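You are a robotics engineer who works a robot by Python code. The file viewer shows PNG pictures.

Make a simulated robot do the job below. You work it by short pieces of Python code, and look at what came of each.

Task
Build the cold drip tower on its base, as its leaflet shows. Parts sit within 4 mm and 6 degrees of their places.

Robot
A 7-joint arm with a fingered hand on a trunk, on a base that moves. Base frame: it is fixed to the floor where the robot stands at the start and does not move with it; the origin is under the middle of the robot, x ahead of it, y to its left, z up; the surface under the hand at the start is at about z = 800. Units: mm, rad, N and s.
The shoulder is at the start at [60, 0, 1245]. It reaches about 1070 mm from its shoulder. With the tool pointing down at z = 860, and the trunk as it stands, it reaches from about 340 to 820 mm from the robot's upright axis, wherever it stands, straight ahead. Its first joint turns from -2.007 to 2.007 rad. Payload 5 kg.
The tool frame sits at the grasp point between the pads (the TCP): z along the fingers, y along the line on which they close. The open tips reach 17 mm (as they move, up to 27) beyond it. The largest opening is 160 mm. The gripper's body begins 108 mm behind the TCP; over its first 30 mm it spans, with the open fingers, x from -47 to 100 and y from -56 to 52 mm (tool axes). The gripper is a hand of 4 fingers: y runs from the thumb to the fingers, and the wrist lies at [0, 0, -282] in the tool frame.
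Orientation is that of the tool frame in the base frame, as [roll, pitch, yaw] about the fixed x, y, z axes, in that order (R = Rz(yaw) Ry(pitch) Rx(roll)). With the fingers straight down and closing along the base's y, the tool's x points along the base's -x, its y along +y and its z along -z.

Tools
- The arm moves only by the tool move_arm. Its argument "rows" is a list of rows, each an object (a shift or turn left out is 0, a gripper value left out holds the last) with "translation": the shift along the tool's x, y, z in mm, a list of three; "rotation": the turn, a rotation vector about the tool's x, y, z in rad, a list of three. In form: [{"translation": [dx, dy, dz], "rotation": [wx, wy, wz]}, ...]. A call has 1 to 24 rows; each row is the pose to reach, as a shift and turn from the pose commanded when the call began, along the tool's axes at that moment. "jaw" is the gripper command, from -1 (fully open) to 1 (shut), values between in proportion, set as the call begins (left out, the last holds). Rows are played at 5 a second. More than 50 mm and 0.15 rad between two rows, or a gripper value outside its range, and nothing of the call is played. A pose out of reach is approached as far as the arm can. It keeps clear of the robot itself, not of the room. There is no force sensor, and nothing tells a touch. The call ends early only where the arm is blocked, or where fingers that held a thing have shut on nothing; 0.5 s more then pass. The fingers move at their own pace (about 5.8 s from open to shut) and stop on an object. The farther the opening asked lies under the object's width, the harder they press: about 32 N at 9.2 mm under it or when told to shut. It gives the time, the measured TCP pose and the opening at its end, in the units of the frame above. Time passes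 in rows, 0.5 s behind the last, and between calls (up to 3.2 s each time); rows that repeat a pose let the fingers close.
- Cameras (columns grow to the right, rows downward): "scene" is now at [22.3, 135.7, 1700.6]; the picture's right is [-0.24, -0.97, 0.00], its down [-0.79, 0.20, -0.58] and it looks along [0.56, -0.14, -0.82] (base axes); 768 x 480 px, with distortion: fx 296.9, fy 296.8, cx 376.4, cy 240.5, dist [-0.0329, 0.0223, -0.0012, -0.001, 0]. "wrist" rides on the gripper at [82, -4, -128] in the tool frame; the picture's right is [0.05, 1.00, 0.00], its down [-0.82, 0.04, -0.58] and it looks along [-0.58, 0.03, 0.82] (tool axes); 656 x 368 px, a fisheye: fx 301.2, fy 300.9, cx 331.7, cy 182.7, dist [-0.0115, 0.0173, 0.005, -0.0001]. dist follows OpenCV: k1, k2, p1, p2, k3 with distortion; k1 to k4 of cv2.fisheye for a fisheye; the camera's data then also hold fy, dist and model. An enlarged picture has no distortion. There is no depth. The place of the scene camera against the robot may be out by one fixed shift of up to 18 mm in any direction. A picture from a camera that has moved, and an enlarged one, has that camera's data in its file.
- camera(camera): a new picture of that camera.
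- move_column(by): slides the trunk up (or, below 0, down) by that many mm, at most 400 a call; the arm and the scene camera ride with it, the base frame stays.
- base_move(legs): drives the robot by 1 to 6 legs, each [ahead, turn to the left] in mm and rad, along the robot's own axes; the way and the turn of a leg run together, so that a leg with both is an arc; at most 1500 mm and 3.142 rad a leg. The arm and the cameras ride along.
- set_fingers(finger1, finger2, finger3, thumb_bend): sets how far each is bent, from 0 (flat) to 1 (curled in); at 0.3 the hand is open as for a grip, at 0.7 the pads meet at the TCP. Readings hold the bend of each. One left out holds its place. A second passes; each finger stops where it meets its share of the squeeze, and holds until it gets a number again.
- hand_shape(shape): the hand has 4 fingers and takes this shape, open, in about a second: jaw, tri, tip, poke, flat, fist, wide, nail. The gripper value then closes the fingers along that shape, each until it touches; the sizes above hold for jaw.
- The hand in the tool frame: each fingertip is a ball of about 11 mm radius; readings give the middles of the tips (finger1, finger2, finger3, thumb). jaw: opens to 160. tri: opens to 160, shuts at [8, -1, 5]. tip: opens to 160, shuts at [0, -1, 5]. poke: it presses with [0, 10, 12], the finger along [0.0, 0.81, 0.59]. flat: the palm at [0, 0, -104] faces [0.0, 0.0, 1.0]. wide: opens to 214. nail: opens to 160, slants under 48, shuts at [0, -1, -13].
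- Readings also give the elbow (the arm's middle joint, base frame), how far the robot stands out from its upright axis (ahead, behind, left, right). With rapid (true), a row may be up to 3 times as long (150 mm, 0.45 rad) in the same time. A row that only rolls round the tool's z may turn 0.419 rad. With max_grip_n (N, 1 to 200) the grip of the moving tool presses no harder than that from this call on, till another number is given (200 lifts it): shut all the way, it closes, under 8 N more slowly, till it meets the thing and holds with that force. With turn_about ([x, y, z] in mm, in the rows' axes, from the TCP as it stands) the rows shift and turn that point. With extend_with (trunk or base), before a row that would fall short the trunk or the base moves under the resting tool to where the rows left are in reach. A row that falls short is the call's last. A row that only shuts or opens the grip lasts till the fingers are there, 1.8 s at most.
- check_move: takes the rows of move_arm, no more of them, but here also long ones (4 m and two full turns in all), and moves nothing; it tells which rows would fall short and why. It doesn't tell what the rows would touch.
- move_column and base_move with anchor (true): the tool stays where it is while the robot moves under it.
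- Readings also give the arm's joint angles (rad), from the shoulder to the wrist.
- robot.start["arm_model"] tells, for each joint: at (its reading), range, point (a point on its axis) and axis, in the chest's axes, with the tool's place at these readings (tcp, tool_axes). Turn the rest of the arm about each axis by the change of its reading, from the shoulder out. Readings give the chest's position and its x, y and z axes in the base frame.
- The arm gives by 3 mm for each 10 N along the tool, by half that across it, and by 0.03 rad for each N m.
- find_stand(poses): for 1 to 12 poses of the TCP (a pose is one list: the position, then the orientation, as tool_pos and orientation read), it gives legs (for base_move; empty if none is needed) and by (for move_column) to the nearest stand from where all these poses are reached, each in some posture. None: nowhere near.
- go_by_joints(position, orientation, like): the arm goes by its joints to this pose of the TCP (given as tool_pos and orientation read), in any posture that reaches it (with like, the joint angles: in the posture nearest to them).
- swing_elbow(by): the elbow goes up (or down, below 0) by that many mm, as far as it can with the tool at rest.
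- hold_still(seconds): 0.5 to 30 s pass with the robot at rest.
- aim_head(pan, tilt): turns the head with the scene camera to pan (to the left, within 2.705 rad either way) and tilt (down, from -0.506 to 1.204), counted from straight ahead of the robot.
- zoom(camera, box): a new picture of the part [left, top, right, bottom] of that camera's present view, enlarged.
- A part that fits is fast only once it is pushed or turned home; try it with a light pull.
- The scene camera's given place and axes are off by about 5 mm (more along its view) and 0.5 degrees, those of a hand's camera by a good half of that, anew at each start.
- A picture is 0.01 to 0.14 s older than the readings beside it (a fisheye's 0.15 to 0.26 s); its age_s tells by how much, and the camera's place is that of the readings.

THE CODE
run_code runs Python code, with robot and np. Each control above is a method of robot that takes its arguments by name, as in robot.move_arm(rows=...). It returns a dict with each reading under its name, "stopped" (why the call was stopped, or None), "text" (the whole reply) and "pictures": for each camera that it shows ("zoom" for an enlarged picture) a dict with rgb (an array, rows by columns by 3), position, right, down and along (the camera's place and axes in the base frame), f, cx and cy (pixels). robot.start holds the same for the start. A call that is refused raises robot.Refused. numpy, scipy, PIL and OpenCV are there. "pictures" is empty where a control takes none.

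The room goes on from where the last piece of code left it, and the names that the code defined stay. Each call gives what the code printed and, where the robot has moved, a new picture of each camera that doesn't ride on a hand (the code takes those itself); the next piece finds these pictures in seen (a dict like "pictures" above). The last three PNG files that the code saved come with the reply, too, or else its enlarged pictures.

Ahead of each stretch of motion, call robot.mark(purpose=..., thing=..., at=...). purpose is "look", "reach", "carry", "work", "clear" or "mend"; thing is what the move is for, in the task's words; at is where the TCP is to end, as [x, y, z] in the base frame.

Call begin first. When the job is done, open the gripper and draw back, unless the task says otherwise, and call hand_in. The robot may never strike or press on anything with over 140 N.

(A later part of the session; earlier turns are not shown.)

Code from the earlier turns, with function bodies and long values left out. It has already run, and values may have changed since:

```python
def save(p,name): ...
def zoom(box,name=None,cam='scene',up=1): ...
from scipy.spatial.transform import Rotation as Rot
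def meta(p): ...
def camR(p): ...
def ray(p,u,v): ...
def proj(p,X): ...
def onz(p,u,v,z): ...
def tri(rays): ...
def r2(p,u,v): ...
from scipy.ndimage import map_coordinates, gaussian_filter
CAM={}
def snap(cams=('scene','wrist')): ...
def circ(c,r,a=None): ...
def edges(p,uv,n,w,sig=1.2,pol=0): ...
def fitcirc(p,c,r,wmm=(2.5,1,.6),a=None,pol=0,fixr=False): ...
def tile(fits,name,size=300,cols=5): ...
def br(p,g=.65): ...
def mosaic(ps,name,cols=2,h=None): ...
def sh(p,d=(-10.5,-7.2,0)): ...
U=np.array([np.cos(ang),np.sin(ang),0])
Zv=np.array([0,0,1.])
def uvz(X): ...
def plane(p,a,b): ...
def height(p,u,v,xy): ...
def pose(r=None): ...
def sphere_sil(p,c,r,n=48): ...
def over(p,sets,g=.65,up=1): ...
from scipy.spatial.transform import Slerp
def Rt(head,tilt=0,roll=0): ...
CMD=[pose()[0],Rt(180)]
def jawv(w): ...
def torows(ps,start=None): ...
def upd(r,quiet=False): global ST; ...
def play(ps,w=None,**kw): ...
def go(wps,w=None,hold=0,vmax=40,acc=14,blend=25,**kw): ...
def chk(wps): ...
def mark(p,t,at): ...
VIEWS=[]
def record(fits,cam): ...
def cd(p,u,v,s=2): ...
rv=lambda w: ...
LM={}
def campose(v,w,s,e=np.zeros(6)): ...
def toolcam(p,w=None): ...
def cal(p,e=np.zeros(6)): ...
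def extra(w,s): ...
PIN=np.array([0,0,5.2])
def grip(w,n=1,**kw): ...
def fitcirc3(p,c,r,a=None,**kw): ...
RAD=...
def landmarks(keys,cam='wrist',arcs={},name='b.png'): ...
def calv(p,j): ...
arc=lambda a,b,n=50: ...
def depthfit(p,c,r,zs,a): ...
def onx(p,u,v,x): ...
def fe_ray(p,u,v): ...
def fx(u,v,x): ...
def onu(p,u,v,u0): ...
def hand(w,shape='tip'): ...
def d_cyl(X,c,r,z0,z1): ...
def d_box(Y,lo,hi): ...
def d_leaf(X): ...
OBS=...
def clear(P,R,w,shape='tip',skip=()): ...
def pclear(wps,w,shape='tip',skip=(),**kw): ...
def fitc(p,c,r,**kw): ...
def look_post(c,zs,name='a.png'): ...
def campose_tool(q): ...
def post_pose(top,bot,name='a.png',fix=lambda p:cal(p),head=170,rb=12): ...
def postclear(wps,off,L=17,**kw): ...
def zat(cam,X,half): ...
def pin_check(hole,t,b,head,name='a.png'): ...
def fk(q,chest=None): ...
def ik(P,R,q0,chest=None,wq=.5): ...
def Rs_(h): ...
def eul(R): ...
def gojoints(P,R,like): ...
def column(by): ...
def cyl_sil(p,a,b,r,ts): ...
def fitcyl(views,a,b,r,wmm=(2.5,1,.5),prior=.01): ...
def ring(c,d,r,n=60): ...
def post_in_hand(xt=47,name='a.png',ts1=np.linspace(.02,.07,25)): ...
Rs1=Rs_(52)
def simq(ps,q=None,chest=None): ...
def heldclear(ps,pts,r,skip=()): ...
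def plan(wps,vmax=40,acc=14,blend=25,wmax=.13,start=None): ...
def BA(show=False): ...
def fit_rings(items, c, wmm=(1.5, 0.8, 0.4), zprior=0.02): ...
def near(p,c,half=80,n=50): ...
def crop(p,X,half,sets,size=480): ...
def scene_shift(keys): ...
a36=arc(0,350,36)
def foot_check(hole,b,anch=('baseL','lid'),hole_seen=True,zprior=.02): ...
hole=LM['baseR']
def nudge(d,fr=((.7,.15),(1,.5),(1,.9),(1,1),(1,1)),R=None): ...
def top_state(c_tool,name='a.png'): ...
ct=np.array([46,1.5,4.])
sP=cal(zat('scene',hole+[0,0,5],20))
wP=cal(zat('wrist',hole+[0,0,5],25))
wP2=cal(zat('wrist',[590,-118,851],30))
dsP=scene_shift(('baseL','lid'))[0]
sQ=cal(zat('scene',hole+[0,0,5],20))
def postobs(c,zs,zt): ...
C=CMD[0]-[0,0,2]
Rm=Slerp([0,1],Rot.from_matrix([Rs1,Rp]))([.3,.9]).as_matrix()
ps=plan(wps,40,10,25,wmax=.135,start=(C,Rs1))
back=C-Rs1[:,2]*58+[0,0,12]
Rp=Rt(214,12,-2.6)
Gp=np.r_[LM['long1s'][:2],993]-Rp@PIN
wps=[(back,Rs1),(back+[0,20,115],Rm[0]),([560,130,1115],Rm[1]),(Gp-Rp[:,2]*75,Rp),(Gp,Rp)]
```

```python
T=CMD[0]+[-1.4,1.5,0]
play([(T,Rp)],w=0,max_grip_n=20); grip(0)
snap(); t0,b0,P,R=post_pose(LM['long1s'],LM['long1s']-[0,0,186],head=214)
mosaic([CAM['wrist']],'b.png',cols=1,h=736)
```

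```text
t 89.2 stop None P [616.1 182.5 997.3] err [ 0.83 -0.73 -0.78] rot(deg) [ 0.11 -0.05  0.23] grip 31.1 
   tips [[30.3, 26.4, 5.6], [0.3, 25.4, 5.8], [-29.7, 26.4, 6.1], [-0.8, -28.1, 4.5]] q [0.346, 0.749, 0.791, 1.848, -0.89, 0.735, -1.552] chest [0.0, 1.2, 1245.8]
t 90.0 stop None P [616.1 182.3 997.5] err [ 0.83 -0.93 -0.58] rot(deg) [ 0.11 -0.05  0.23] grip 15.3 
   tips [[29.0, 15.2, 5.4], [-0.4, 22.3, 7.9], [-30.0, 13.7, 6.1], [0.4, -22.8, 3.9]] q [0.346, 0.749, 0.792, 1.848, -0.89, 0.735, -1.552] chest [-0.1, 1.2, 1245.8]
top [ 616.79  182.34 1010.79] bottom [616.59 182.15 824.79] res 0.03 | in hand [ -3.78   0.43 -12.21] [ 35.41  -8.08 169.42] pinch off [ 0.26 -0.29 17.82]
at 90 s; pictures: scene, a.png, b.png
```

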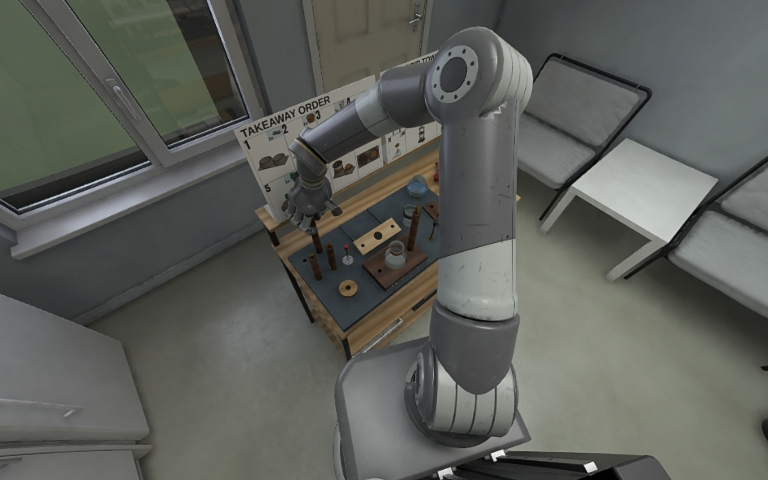

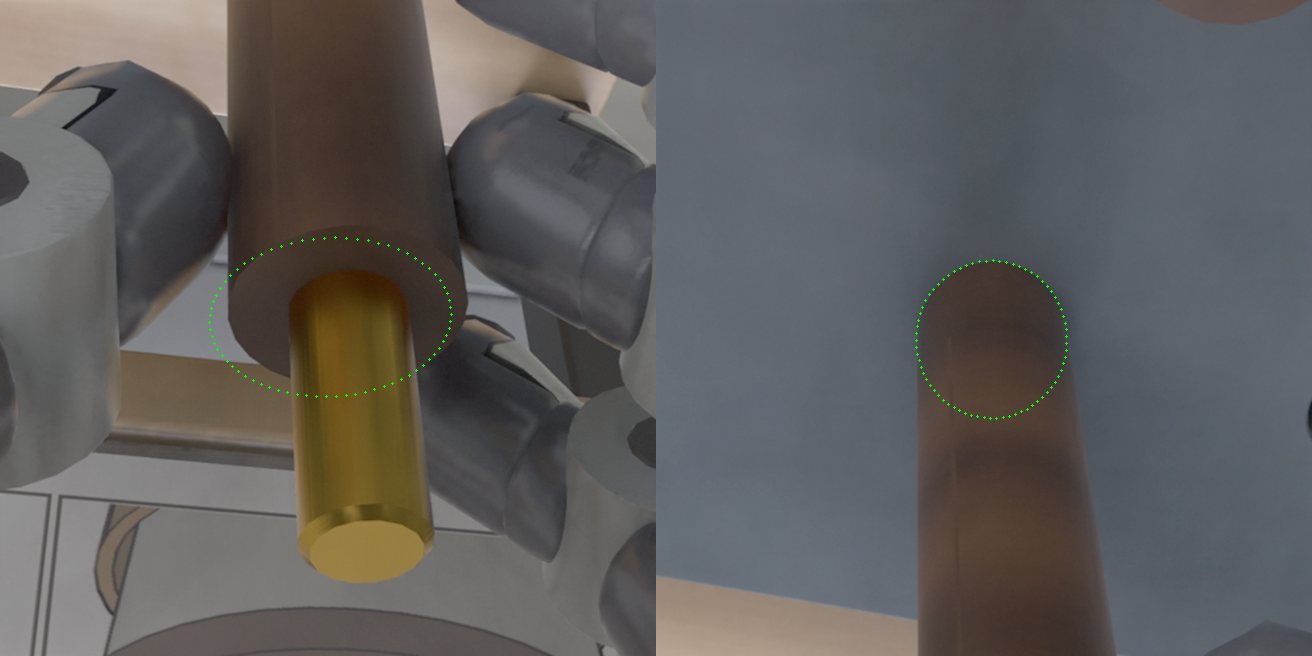

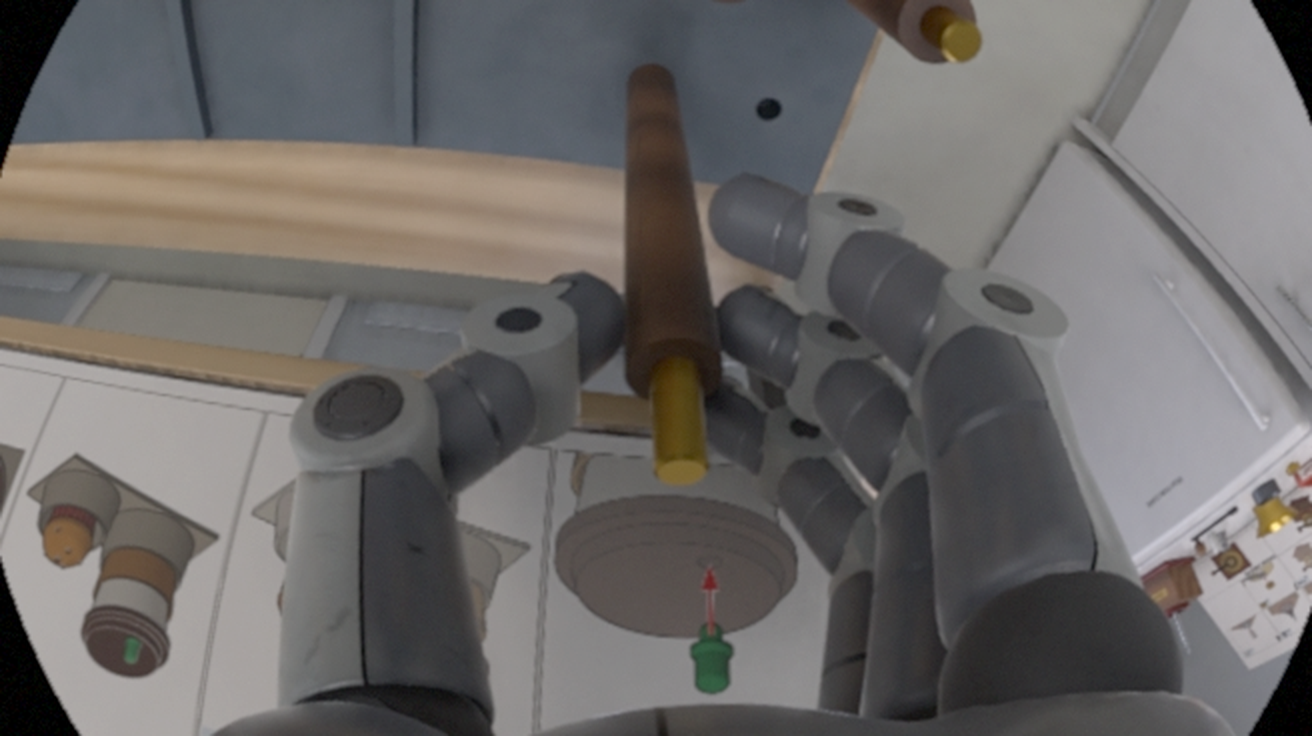

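```python
def cmdcam(p):
    P,R=CMD; tc=toolcam(p); q=dict(p); Rr=R@camR(tc); q.update(position=P+R@tc['position'],right=Rr[:,0],down=Rr[:,1],along=Rr[:,2]); return q
def coarse(p,c,r,a,span=4,step=.4):
    im=gaussian_filter(np.sqrt(p['rgb'].astype(float)+4),(1.5,1.5,0)); g=np.arange(-span,span+.01,step); best=(-1,None)
    X,Y=np.meshgrid(g,g); off=np.c_[X.ravel(),Y.ravel(),0*X.ravel()]; vals=[]
    for dr in (-.5,.5):
        uv=proj(p,(off[:,None,:]+circ(c,r+dr,a)[None]).reshape(-1,3))
        vals.append(np.stack([map_coordinates(im[...,k],[uv[:,1],uv[:,0]],order=1,mode='nearest') for k in range(3)],-1).reshape(len(off),-1,3))
    sc=np.sqrt(np.linalg.norm(vals[0]-vals[1],axis=2)).mean(1); return np.array(c,float)+off[sc.argmax()]
def post_in(top_tool,L=186,name='a.png',rb=11.92):
    snap(); P,R=CMD; top=P+R@np.array(top_tool); q=cmdcam(zat('wrist',top,32))
    f=fitcirc3(q,coarse(q,top,11.92,a36),11.92,wmm=(.8,.5,.3)); b=f['c3']-[0,0,L]; qb=cmdcam(zat('wrist',b,28)); a=near(qb,b,80)
    g=fitcirc(qb,coarse(qb,b,rb,a,span=8),rb,a=a,wmm=(1,.5),fixr=True)
    print('in hand top',(f['c3']-P)@R,'dir',f['d']/f['d'][2]*140,'foot',(g['c']-P)@R,'top-foot',f['c3']-g['c'],'pinch off',f['c3']-P-R@PIN)
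    mosaic([over(q,[circ(f['c'],f['r'])]),over(qb,[circ(g['c'],g['r'])])],name); return (f['c3']-P)@R,(g['c']-P)@R
tt,bt=post_in([-3.2,2,-11])
mark('carry','long post',LM['baseL']+[0,0,174])
nudge([0,0,8],fr=((1,.3),(1,.8),(1,1),(1,1)))
tt,bt=post_in(tt)
```

```text
in hand top [ -2.73   2.01 -11.51] dir [  2.53   1.94 140.  ] foot [ 35.42  -8.1  170.26] top-foot [ -1.33   1.12 186.  ] pinch off [-1.36  0.58 16.99]
t 91.2 stop None P [ 615.1  184.6 1007. ] err [-0.17  1.37  0.92] rot(deg) [0.22 0.09 0.21] grip 10.1 
   tips [[29.9, 0.6, 2.1], [0.3, 24.5, 7.1], [-29.3, -0.2, 1.8], [0.3, -17.3, 2.7]] q [0.354, 0.74, 0.805, 1.845, -0.88, 0.752, -1.567] chest [-0.1, 1.2, 1245.8]
in hand top [-2.08  6.1  -9.43] dir [  6.47   0.4  140.  ] foot [ 36.29  -9.08 172.06] top-foot [ -3.94   5.48 186.  ] pinch off [-3.87  3.93 15.01]
at 91 s; pictures: scene, a.png
```

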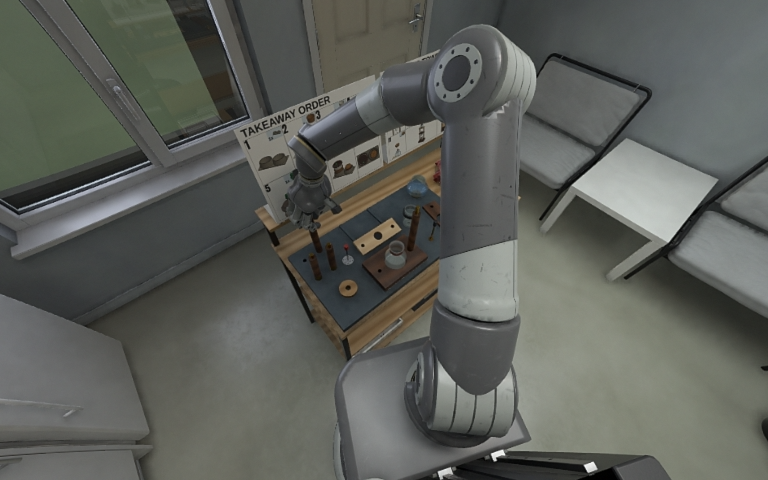

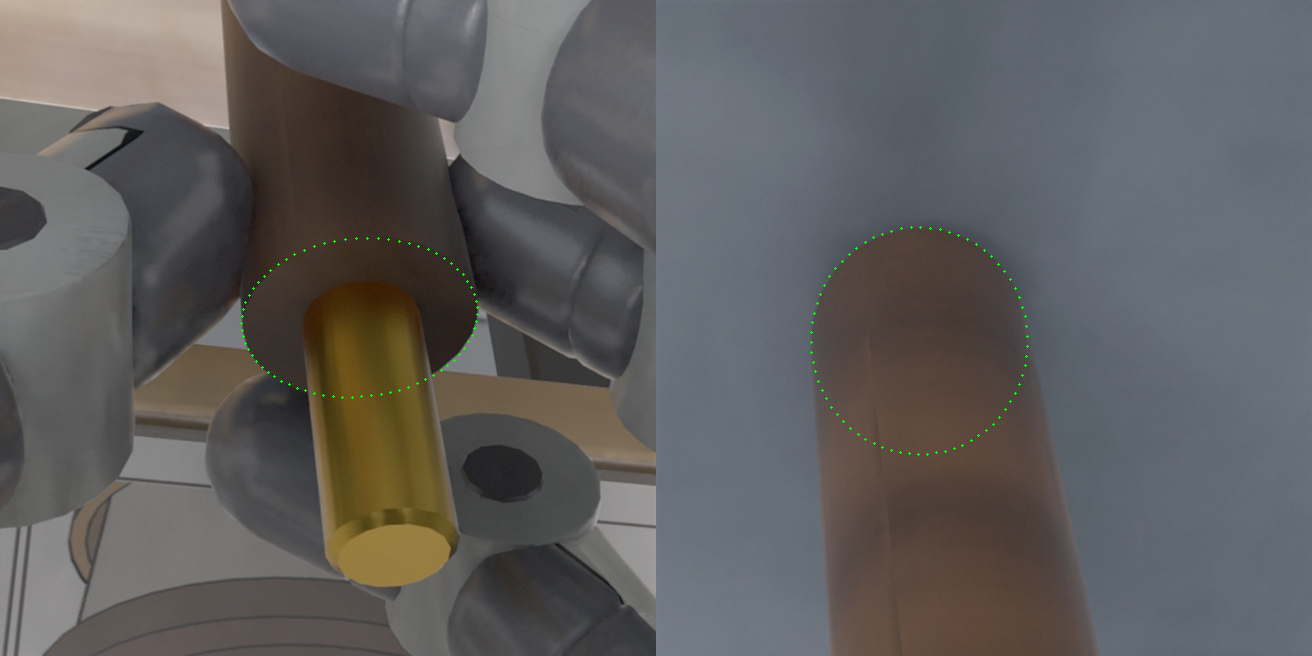

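```python
def upright(R,ax_tool,target=Zv):
    a=R@ax_tool; a=a/np.linalg.norm(a); w=np.cross(a,target); return rv(w/max(np.linalg.norm(w),1e-9)*np.arcsin(min(1,np.linalg.norm(w))))@R
Ru=upright(Rp,tt-bt); f0=CMD[0]+Rp@bt; off=-Ru@bt; hole=LM['baseL']; del OBS['long1']
wps=[(f0+[0,0,10]+off,Ru),(f0+[0,0,120]+off,Ru),(f0+[0,0,185]-U*30+off,Ru),(f0*.3+hole*.7+[0,0,155]+off,Ru),(hole+[0,0,100]+off,Ru),(hole+[0,0,26]+off,Ru)]
ps=plan(wps,36,8,25); PP=np.linspace(bt+(bt-tt)*10/186,tt,24)
print(len(ps),heldclear(ps,PP,12,skip=('foam','base')),pclear(wps,24,'jaw'),uvz(hole))
assert heldclear(ps,PP,12,skip=('foam','base'))[0]>15
play(ps)
tt,bt=post_in(tt,name='b.png')
b1,w,s=foot_check(hole,CMD[0]+CMD[1]@bt,anch=('lid','filter foot'))
```

```text
19 (30.3, 'carafe') (20.0, 'leaf') [ 431.36 -199.9   851.43]
t 95.2 stop None P [ 477.6   -2.5 1052.6] err [-0.7  -1.27 -0.83] rot(deg) [-0.3   0.06  0.15] grip 6.1 
   tips [[30.2, -2.2, 1.8], [0.6, 23.4, 8.3], [-30.2, -2.7, 2.0], [0.2, -16.7, 3.9]] q [1.157, 0.421, 1.143, 2.29, -0.534, 0.67, -2.107] chest [0.0, 1.1, 1245.6]
in hand top [-2.29  6.23 -8.11] dir [  6.54  -0.18 140.  ] foot [ 36.56 -14.28 172.71] top-foot [ -2.49   4.78 186.  ] pinch off [-3.29  3.95 13.96]
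anchors [array([ 0.03, -0.03,  0.  ]), array([0.09, 0.1 , 0.  ])] [0.04 0.6  0.  ]
foot-hole [ 2.34 -6.2  25.57] 0.056
at 95 s; pictures: scene, b.png, a.png
```

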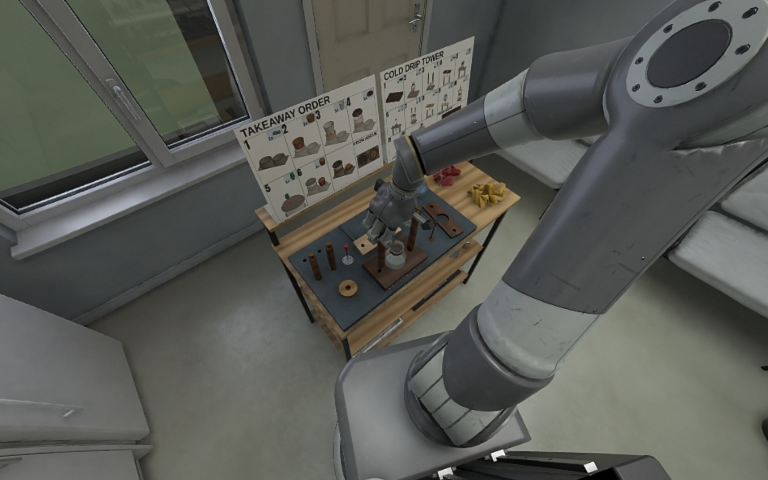

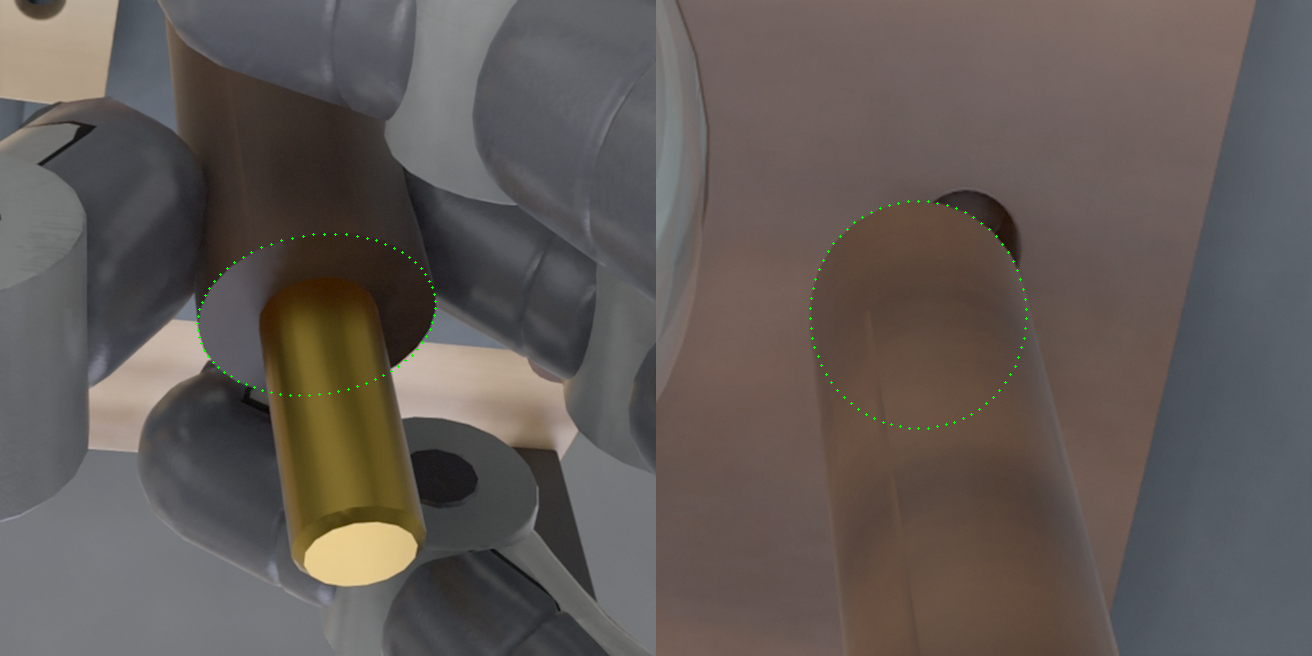

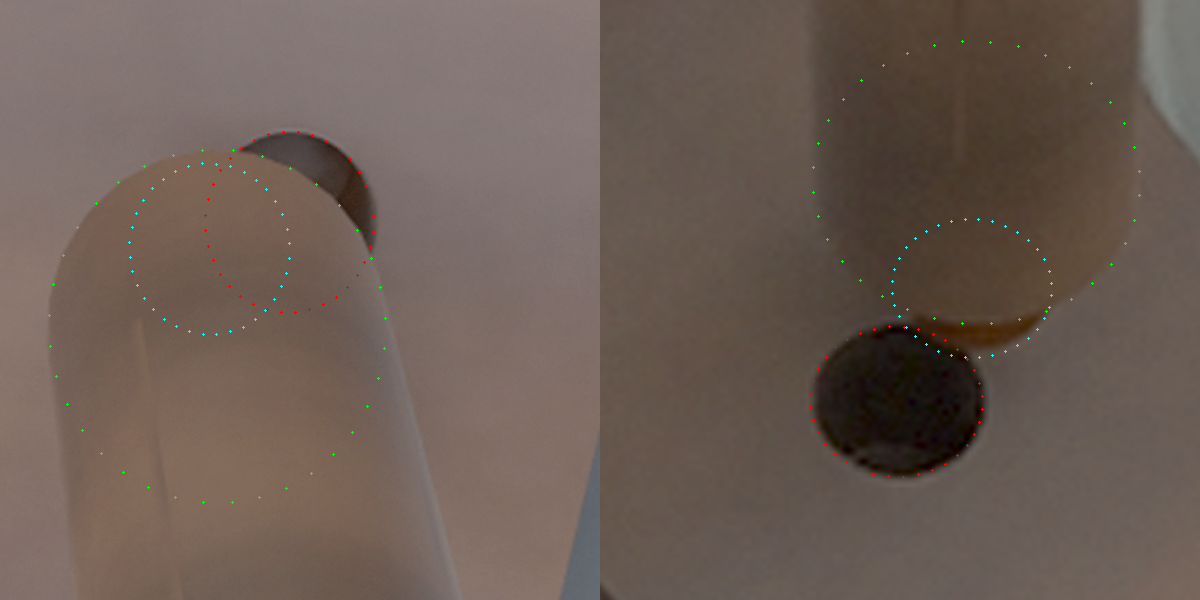

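```python
Ru2=upright(CMD[1],tt-bt); f0=CMD[0]+CMD[1]@bt; d=np.r_[(hole-b1)[:2],-6]
T=f0+d-Ru2@bt
Rh=Slerp([0,1],Rot.from_matrix([CMD[1],Ru2]))(.5).as_matrix()
play([(f0+d*[.5,.5,.15]-Rh@bt,Rh),(T+[0,0,3],Ru2),(T+[0,0,.5],Ru2),(T,Ru2),(T,Ru2)])
tt,bt=post_in(tt,name='b.png')
b1,w,s=foot_check(hole,b1+d,anch=('lid','filter foot'),hole_seen=False,zprior=1)
for k in ('filter foot','lid'):
    print(k,fitcirc(cal(zat('wrist',LM[k],25)),LM[k],RAD[k])['c']-LM[k])
mosaic([CAM['wrist']],'c.png',cols=1)
```

```text
t 96.3 stop None P [ 477.3    0.3 1047. ] err [-1.04 -0.12 -0.35] rot(deg) [-0.2  -0.04  0.22] grip 6.1 
   tips [[30.2, -2.2, 1.8], [0.6, 23.4, 8.3], [-30.2, -2.7, 2.0], [0.2, -16.7, 3.9]] q [1.15, 0.456, 1.131, 2.281, -0.536, 0.674, -2.115] chest [-0.1, 1.2, 1245.6]
in hand top [-1.82  6.22 -8.57] dir [  6.58  -0.29 140.  ] foot [ 36.23 -14.46 172.32] top-foot [ -0.76  -0.3  186.  ] pinch off [-3.53  3.24 14.44]
foot-hole [ 0.4  -0.26 20.77] 0.057
filter foot [-0.14 -0.91  0.  ]
lid [-0.93 -0.33  0.  ]
at 96 s; pictures: scene, b.png, a.png, c.png
```

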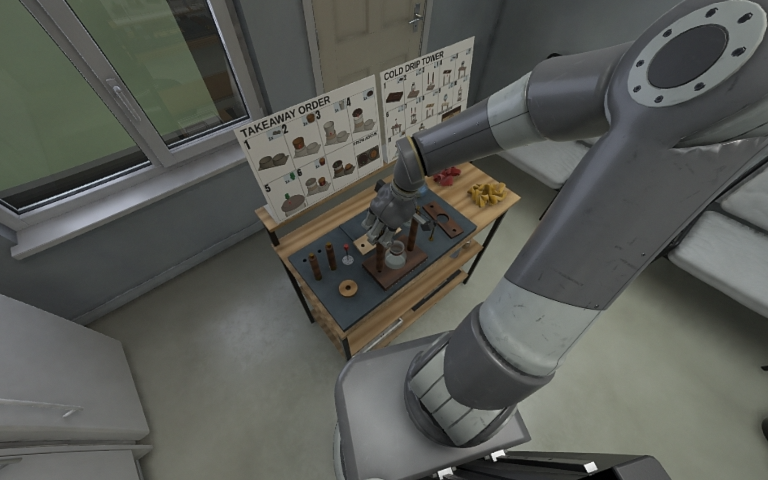

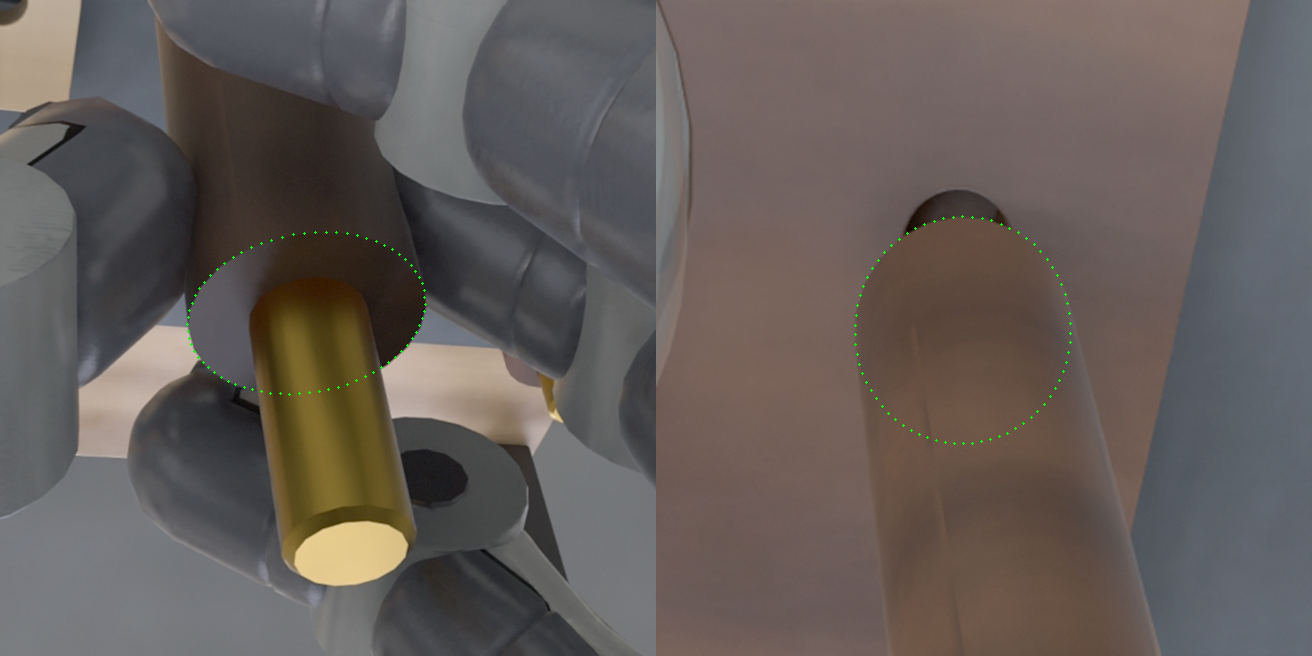

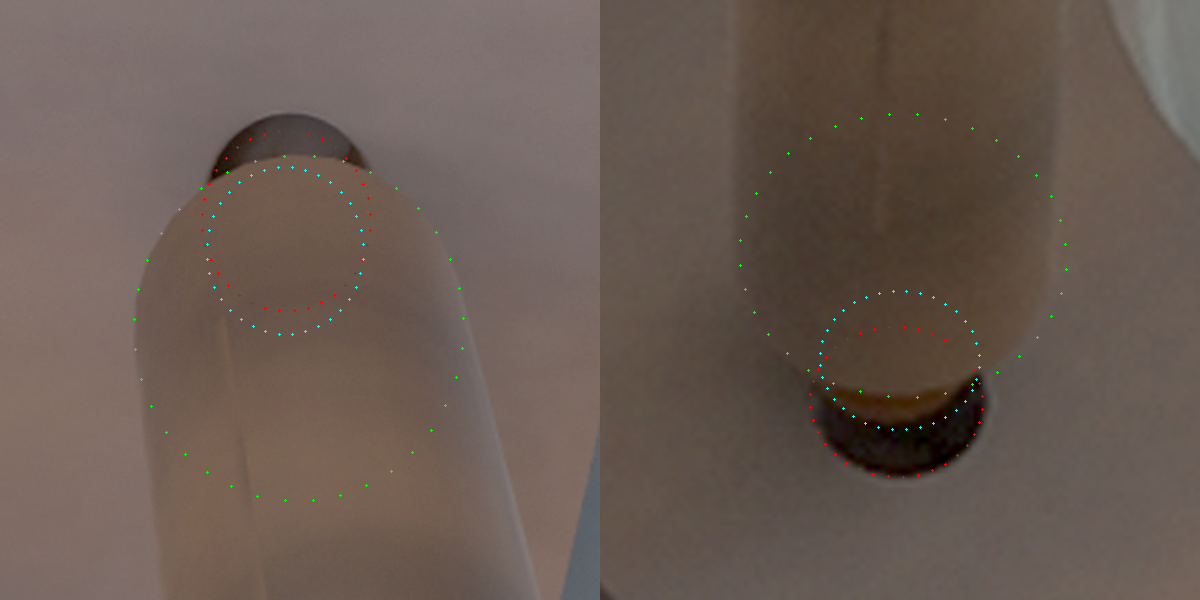

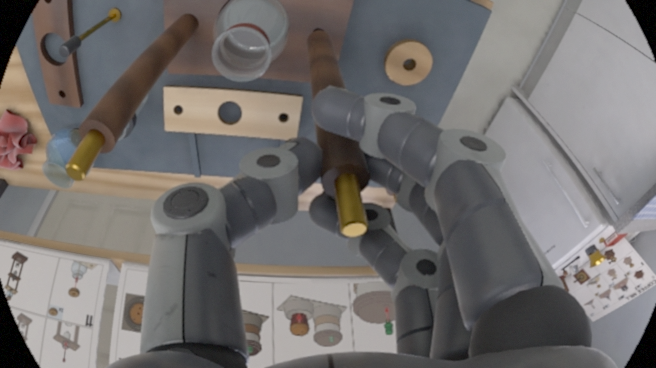

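```python
def foot_check(hole,b,anch=('lid','filter foot'),half=55,zprior=.02,pin=True):
    snap(); ds,dd=scene_shift(anch); s=sh(cal(zat('scene',hole+[0,0,15],20)),ds); w=cal(zat('wrist',hole+[0,0,15],25))
    if half:
        a=near(w,hole,half); dw=hole-fitcirc(w,coarse(w,hole,6.4,a,2.4,.2),6.4,a=a,wmm=(.5,.3),fixr=True,pol=1)['c']; w=sh(w,dw); print('anchors',ds,dw)
    items=[(w,0,11.92,near(w,b,85)),(s,0,11.92,near(s,b,25,15))]+([(s,-15.4,5.9,near(s,b,45,30))] if pin else [])
    b=coarse(w,b,11.92,near(w,b,85),3,.3)
    c,e=fit_rings(items,b,wmm=(1.5,.8,.4),zprior=zprior); print('foot-hole',c-hole,round(e,3))
    sets=[circ(c,11.92,a36),circ(hole,6.4,a36),circ(c-[0,0,15.4],5.9,a36)]
    mosaic([crop(p,hole+[0,0,15],22,sets,600) for p in (w,s)],'a.png'); return c,w,s
b1,w,s=foot_check(hole,b1); print((CMD[0]+CMD[1]@bt)-hole)
```

```text
anchors [-0.1  -0.03 -0.  ] [1.15 0.5  0.  ]
foot-hole [ 1.68  0.39 20.02] 0.037
[ 0.75  1.83 19.31]
at 96 s; pictures: a.png
```

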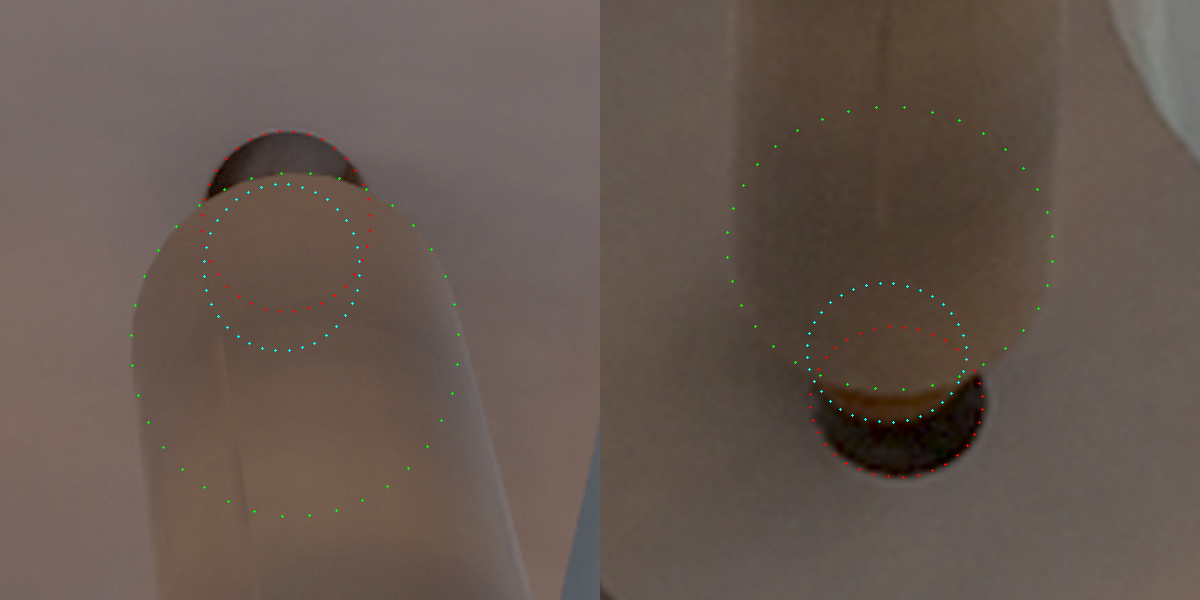

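```python
mark('carry','long post',CMD[0]-[0,0,20])
d=np.array([-1.5,-.3,-6.5]); nudge(d,fr=((.8,.08),(1,.3),(1,.55),(1,.8),(1,1),(1,1)))
tt,bt=post_in(tt,name='b.png')
b1,w,s=foot_check(hole,b1+d,half=0,pin=False,zprior=.3)
```

```text
t 97.8 stop None P [ 476.6    0.1 1041.3] err [-0.24 -0.02  0.45] rot(deg) [-0.23 -0.2   0.03] grip 5.5 
   tips [[30.2, -2.2, 1.8], [-0.7, 22.7, 6.8], [-30.2, -2.7, 2.0], [0.5, -17.9, 4.7]] q [1.133, 0.464, 1.108, 2.288, -0.546, 0.653, -2.098] chest [-0.1, 1.1, 1245.6]
in hand top [-2.05  6.09 -8.26] dir [  6.43  -0.29 140.  ] foot [ 36.97 -14.76 172.4 ] top-foot [ -0.03   0.4  186.  ] pinch off [-3.23  3.31 14.18]
foot-hole [-0.05 -0.6  11.76] 0.039
at 98 s; pictures: scene, b.png, a.png
```

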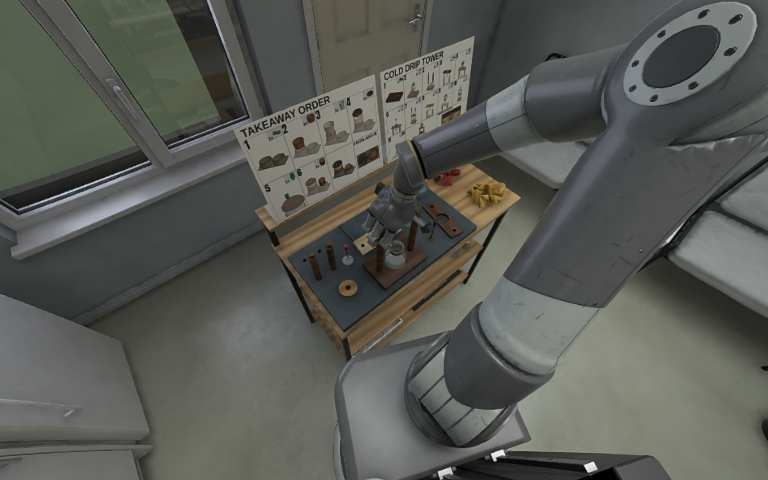

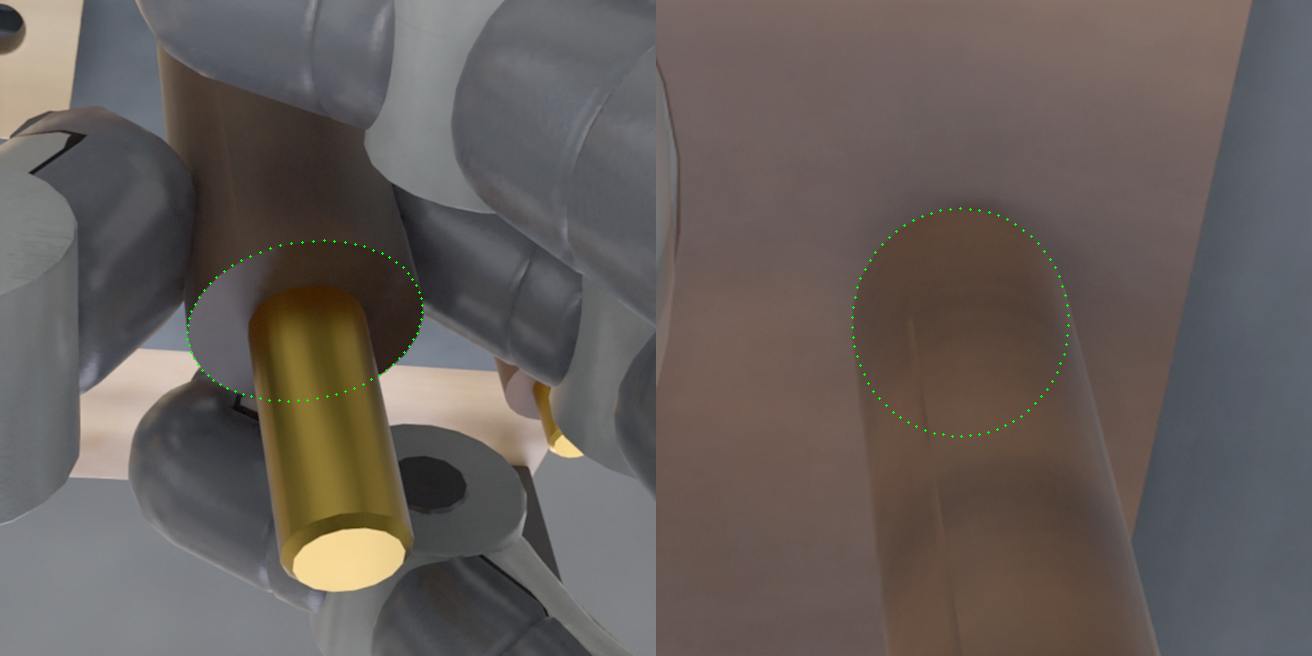

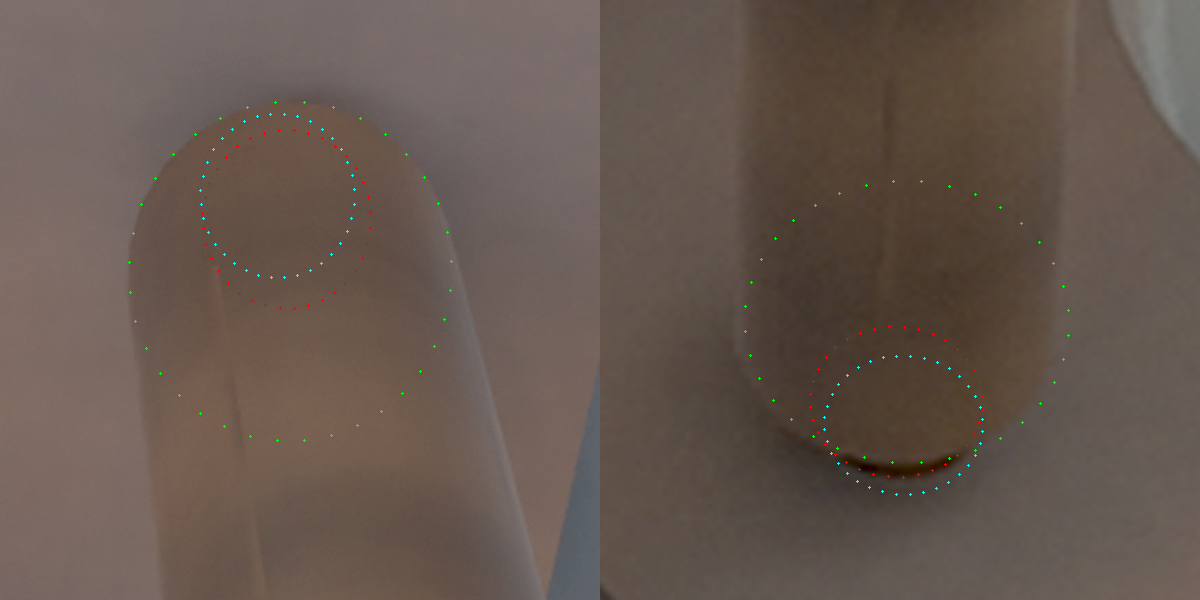

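```python
mark('work','long post',CMD[0]-[0,0,15.5])
nudge([0,0,-15.5],fr=((1,.2),(1,.5),(1,.75),(1,.92),(1,1),(1,1)))
tt,bt=post_in(tt,name='b.png')
s=cal(zat('scene',hole,20)); mosaic([crop(s,hole,22,[circ(hole,11.92,a36)]),s],'a.png')
```

```text
t 99.2 stop None P [ 477.    -1.3 1027.5] err [ 0.16 -1.42  2.15] rot(deg) [-0.17 -0.29  0.03] grip 5.5 
   tips [[30.2, -2.2, 1.8], [-0.7, 22.7, 6.8], [-30.2, -2.7, 2.0], [0.0, -16.9, 3.9]] q [1.094, 0.489, 1.063, 2.293, -0.571, 0.618, -2.07] chest [-0.4, 1.1, 1245.7]
in hand top [-1.82  6.03 -9.09] dir [  6.42   0.   140.  ] foot [ 36.16 -13.4  171.95] top-foot [ -0.14  -1.4  186.  ] pinch off [-3.48  2.97 14.94]
at 99 s; pictures: scene, b.png, a.png
```

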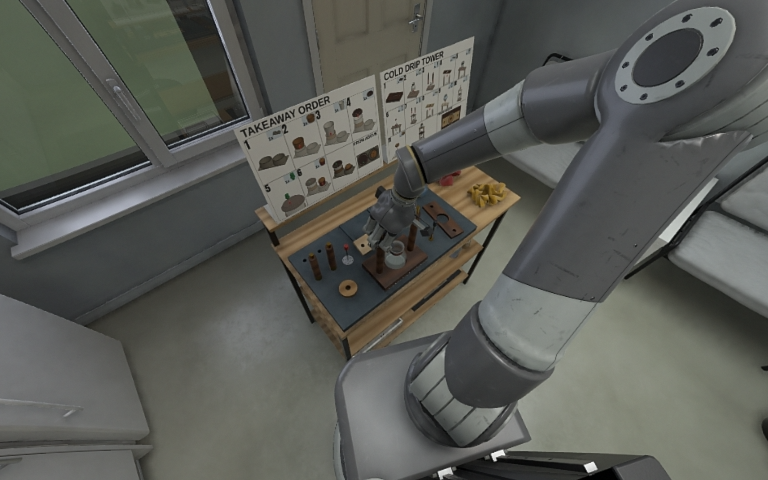

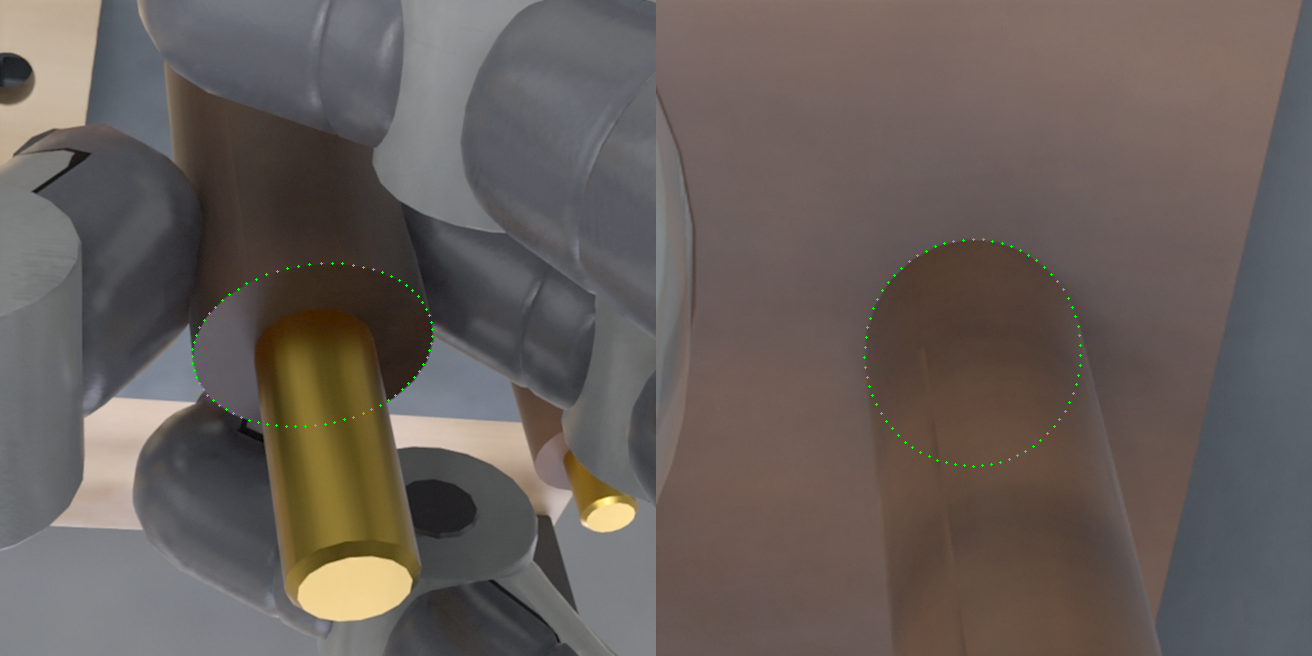

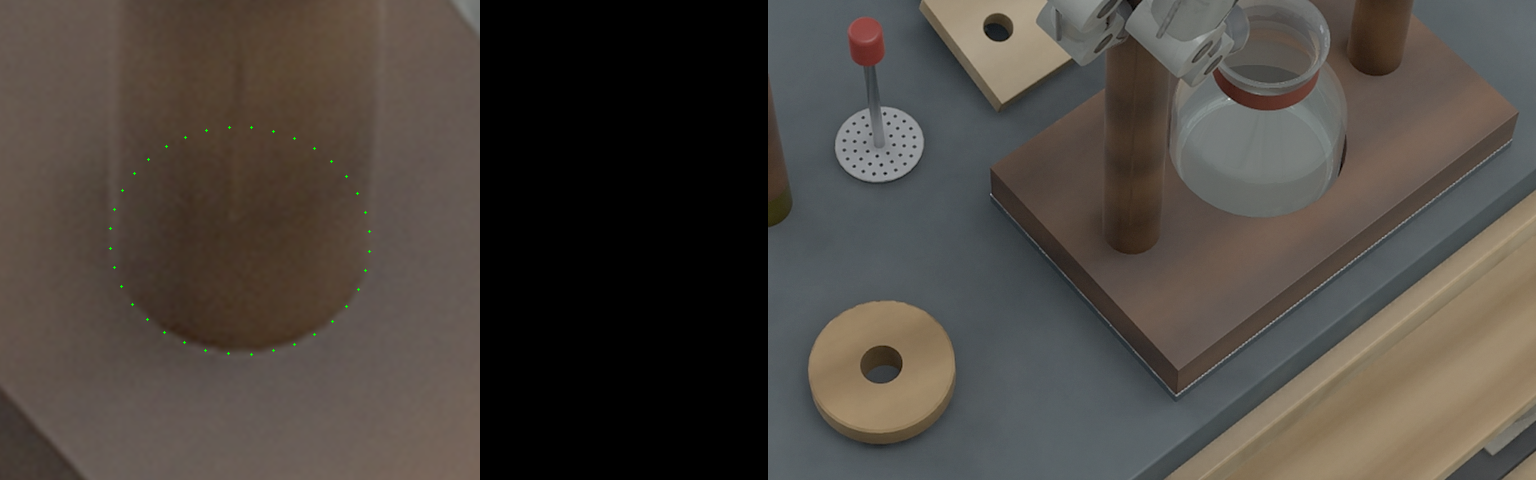

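```python
OBS['postL']=postobs(LM['baseL'],1038,1067)
dax=LM['dark near']-LM['dark far']; hd=np.degrees(np.arctan2(dax[1],dax[0]))%360; Rd=Rt(hd); Gd=np.r_[LM['dark C'][:2],840.5]; print(hd,clear(Gd,Rd,74,'jaw',skip=('foam',)))
C=CMD[0]+[0,0,2]; Rnow=CMD[1]
wps=[(C+[0,0,80],Rnow),([600,-170,1115],Rd),(Gd+[0,0,215],Rd),(Gd+[0,0,45],Rd)]
ps=plan(wps,40,10,30,start=(C,Rnow)); cl=[clear(p,R,74,'jaw') for p,R in ps]; print(len(ps),cl)
assert min(cl)[0]>7
mark('clear','long post',C)
play([(C,Rnow)]*5,w=74)
mark('reach','dark shelf',Gd)
play(ps)
snap()
Fw=landmarks(['dark near','dark far','dark C'],name='b.png')
mosaic([CAM['wrist'],zat('scene',LM['baseC']+[0,0,120],120)],'a.png')
```

```text
196.76054094069468 (7.0, 'valve')
20 [(22.1, 'postL'), (23.6, 'postL'), (28.6, 'postL'), (36.3, 'postL'), (28.9, 'postL'), (24.8, 'postR'), (39.8, 'postR'), (33.5, 'postR'), (31.1, 'postR'), (42.3, 'postR'), (62.4, 'postR'), (90.5, 'postR'), (108.8, 'valve'), (74.6, 'valve'), (42.9, 'valve'), (23.2, 'valve'), (13.7, 'valve'), (13.7, 'valve'), (13.3, 'valve'), (13.2, 'valve')]
t 100.7 stop None P [ 477.    -1.3 1027.7] err [ 0.16 -1.42  0.35] rot(deg) [-0.23 -0.2   0.03] grip 73.5 
   tips [[29.5, 46.2, 6.7], [0.8, 48.4, 4.9], [-30.0, 46.1, 5.6], [0.7, -49.1, 4.2]] q [1.091, 0.489, 1.059, 2.293, -0.572, 0.616, -2.068] chest [-0.1, 1.1, 1245.6]
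t 104.9 stop None P [ 646.8 -290.3  885.1] err [ 0.47 -1.09 -0.4 ] rot(deg) [0.15 0.22 0.12] grip 73.5 
   tips [[29.8, 47.2, 6.4], [-0.8, 48.0, 6.0], [-28.7, 47.0, 6.7], [0.7, -49.1, 4.2]] q [0.84, 1.124, 0.63, 1.342, -1.021, 1.072, -2.183] chest [-0.1, 0.9, 1245.9]
dark near [-0.13  0.28  0.  ] 6.8 0.052
dark far [-1.53  0.24  0.  ] 6.68 0.049
dark C [-0.89  0.16  0.  ] 23.84 0.049
at 105 s; pictures: scene, b.png, a.png
```

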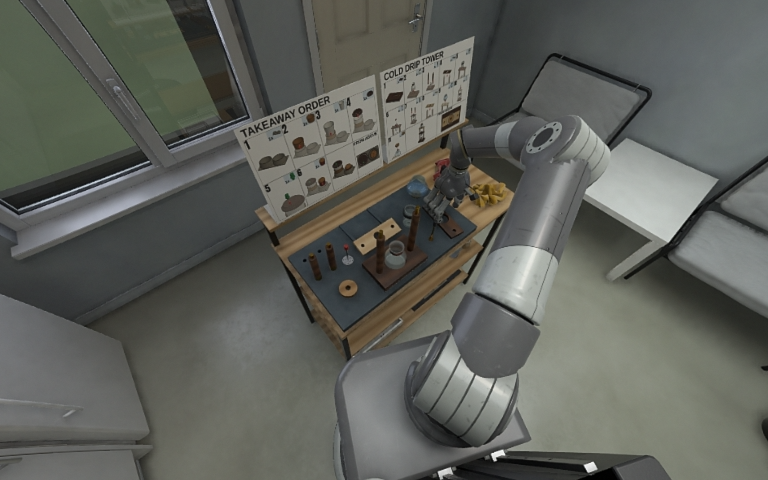

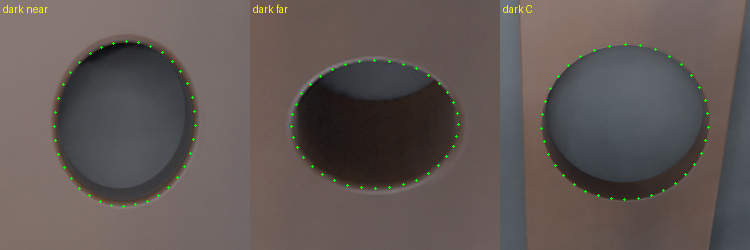

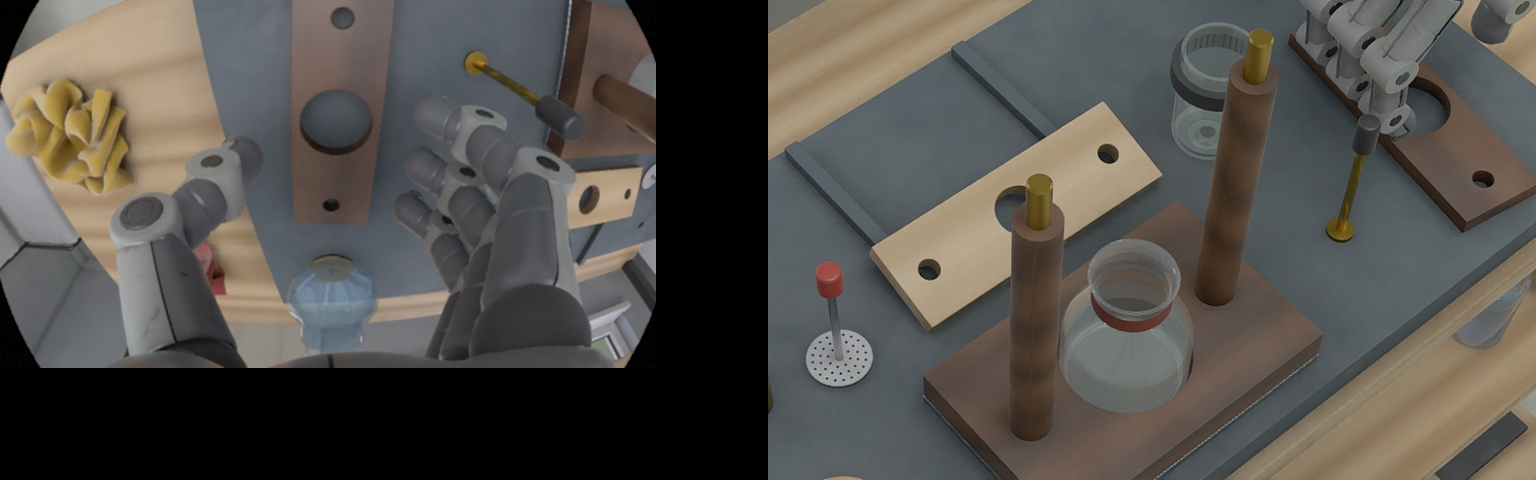

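```python
j=len(VIEWS)-1
f=fitcirc(cal(zat('wrist',LM['valve foot'],18)),LM['valve foot'],8.45); VIEWS[j]['obs']['valve foot']=(f['d'],f['r'])
BA(False)
print({k:LM[k] for k in ('baseL','baseR','dark near','dark far','dark C')},np.linalg.norm(LM['baseL']-LM['baseR']),np.linalg.norm(LM['dark near']-LM['dark far']))
ds,_=scene_shift(('lid','filter foot','valve foot')); FS={}
for k in ('L','R'):
    c=LM['base'+k]+[0,0,186.3]; s=sh(cal(zat('scene',c+[0,0,12],20)),ds); FS[k]=f=fitcirc(s,coarse(s,c,11.92,a36),11.92,wmm=(.8,.4)); print(k,f['c']-c,f['r'])
SPOST={k:f for k,f in FS.items()}
GW=calv(zat('wrist',[794,-237,870],60),j); VW=calv(zat('wrist',LM['valve top']-[0,0,10],28),j); DW=calv(zat('wrist',LM['dark C'],60),j)
mosaic([GW,VW,DW],'a.png',cols=3,h=520); tile(FS,'b.png')
print(campose_tool(DW)[0]-CMD[0])
```

```text
wrist [-0.54 -0.13  0.8 ] [-0.22 -0.08  0.22] sd [0.45 0.27 0.54] [0.07 0.05 0.07]
scene [-7.14  3.49 -5.69] [0.22 0.52 0.03] sd [1.99 1.54 1.61]
0 scene [ 0. -0.  0.] [-0. -0. -0.] {'l nR': 0.4, 'd fR': 0.9, 'b fL': 0.8, 'leaf1': 0.6, 'basket top': 0.7, 'base c near R': 0.8, 'base c near L': 0.9}
1 wrist [ 0.39 -0.41 -0.48] [-0.05 -0.02 -0.01] {'leaf1': 0.4, 'base c near L': 0.8}
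2 wrist [-0.33  0.19  1.52] [0.04 0.   0.01] {}
3 wrist [0.39 0.06 0.16] [-0.02 -0.03  0.01] {}
4 wrist [-0.51 -0.78 -0.21] [-0.08 -0.01  0.08] {}
5 wrist [-0.35 -0.23  0.76] [ 0.05  0.06 -0.04] {}
6 wrist [-0.42  0.54 -0.1 ] [0.03 0.04 0.01] {}
7 wrist [ 0.06 -0.33  0.54] [ 0.   -0.01 -0.06] {}
{'baseL': array([475.41,   3.66, 850.88]), 'baseR': array([ 533.29, -120.1 ,  850.85]), 'dark near': array([ 580.93, -308.92,  833.33]), 'dark far': array([ 712.11, -269.35,  833.35]), 'dark C': array([ 646.36, -289.15,  833.33])} 136.61993110715264 137.01643595037797
L [-0.35 -0.59  0.  ] 11.975741887297783
R [-0.68 -0.38  0.  ] 11.941635617752347
[ 1.49 -2.13  0.58]
at 105 s; pictures: a.png, b.png
```

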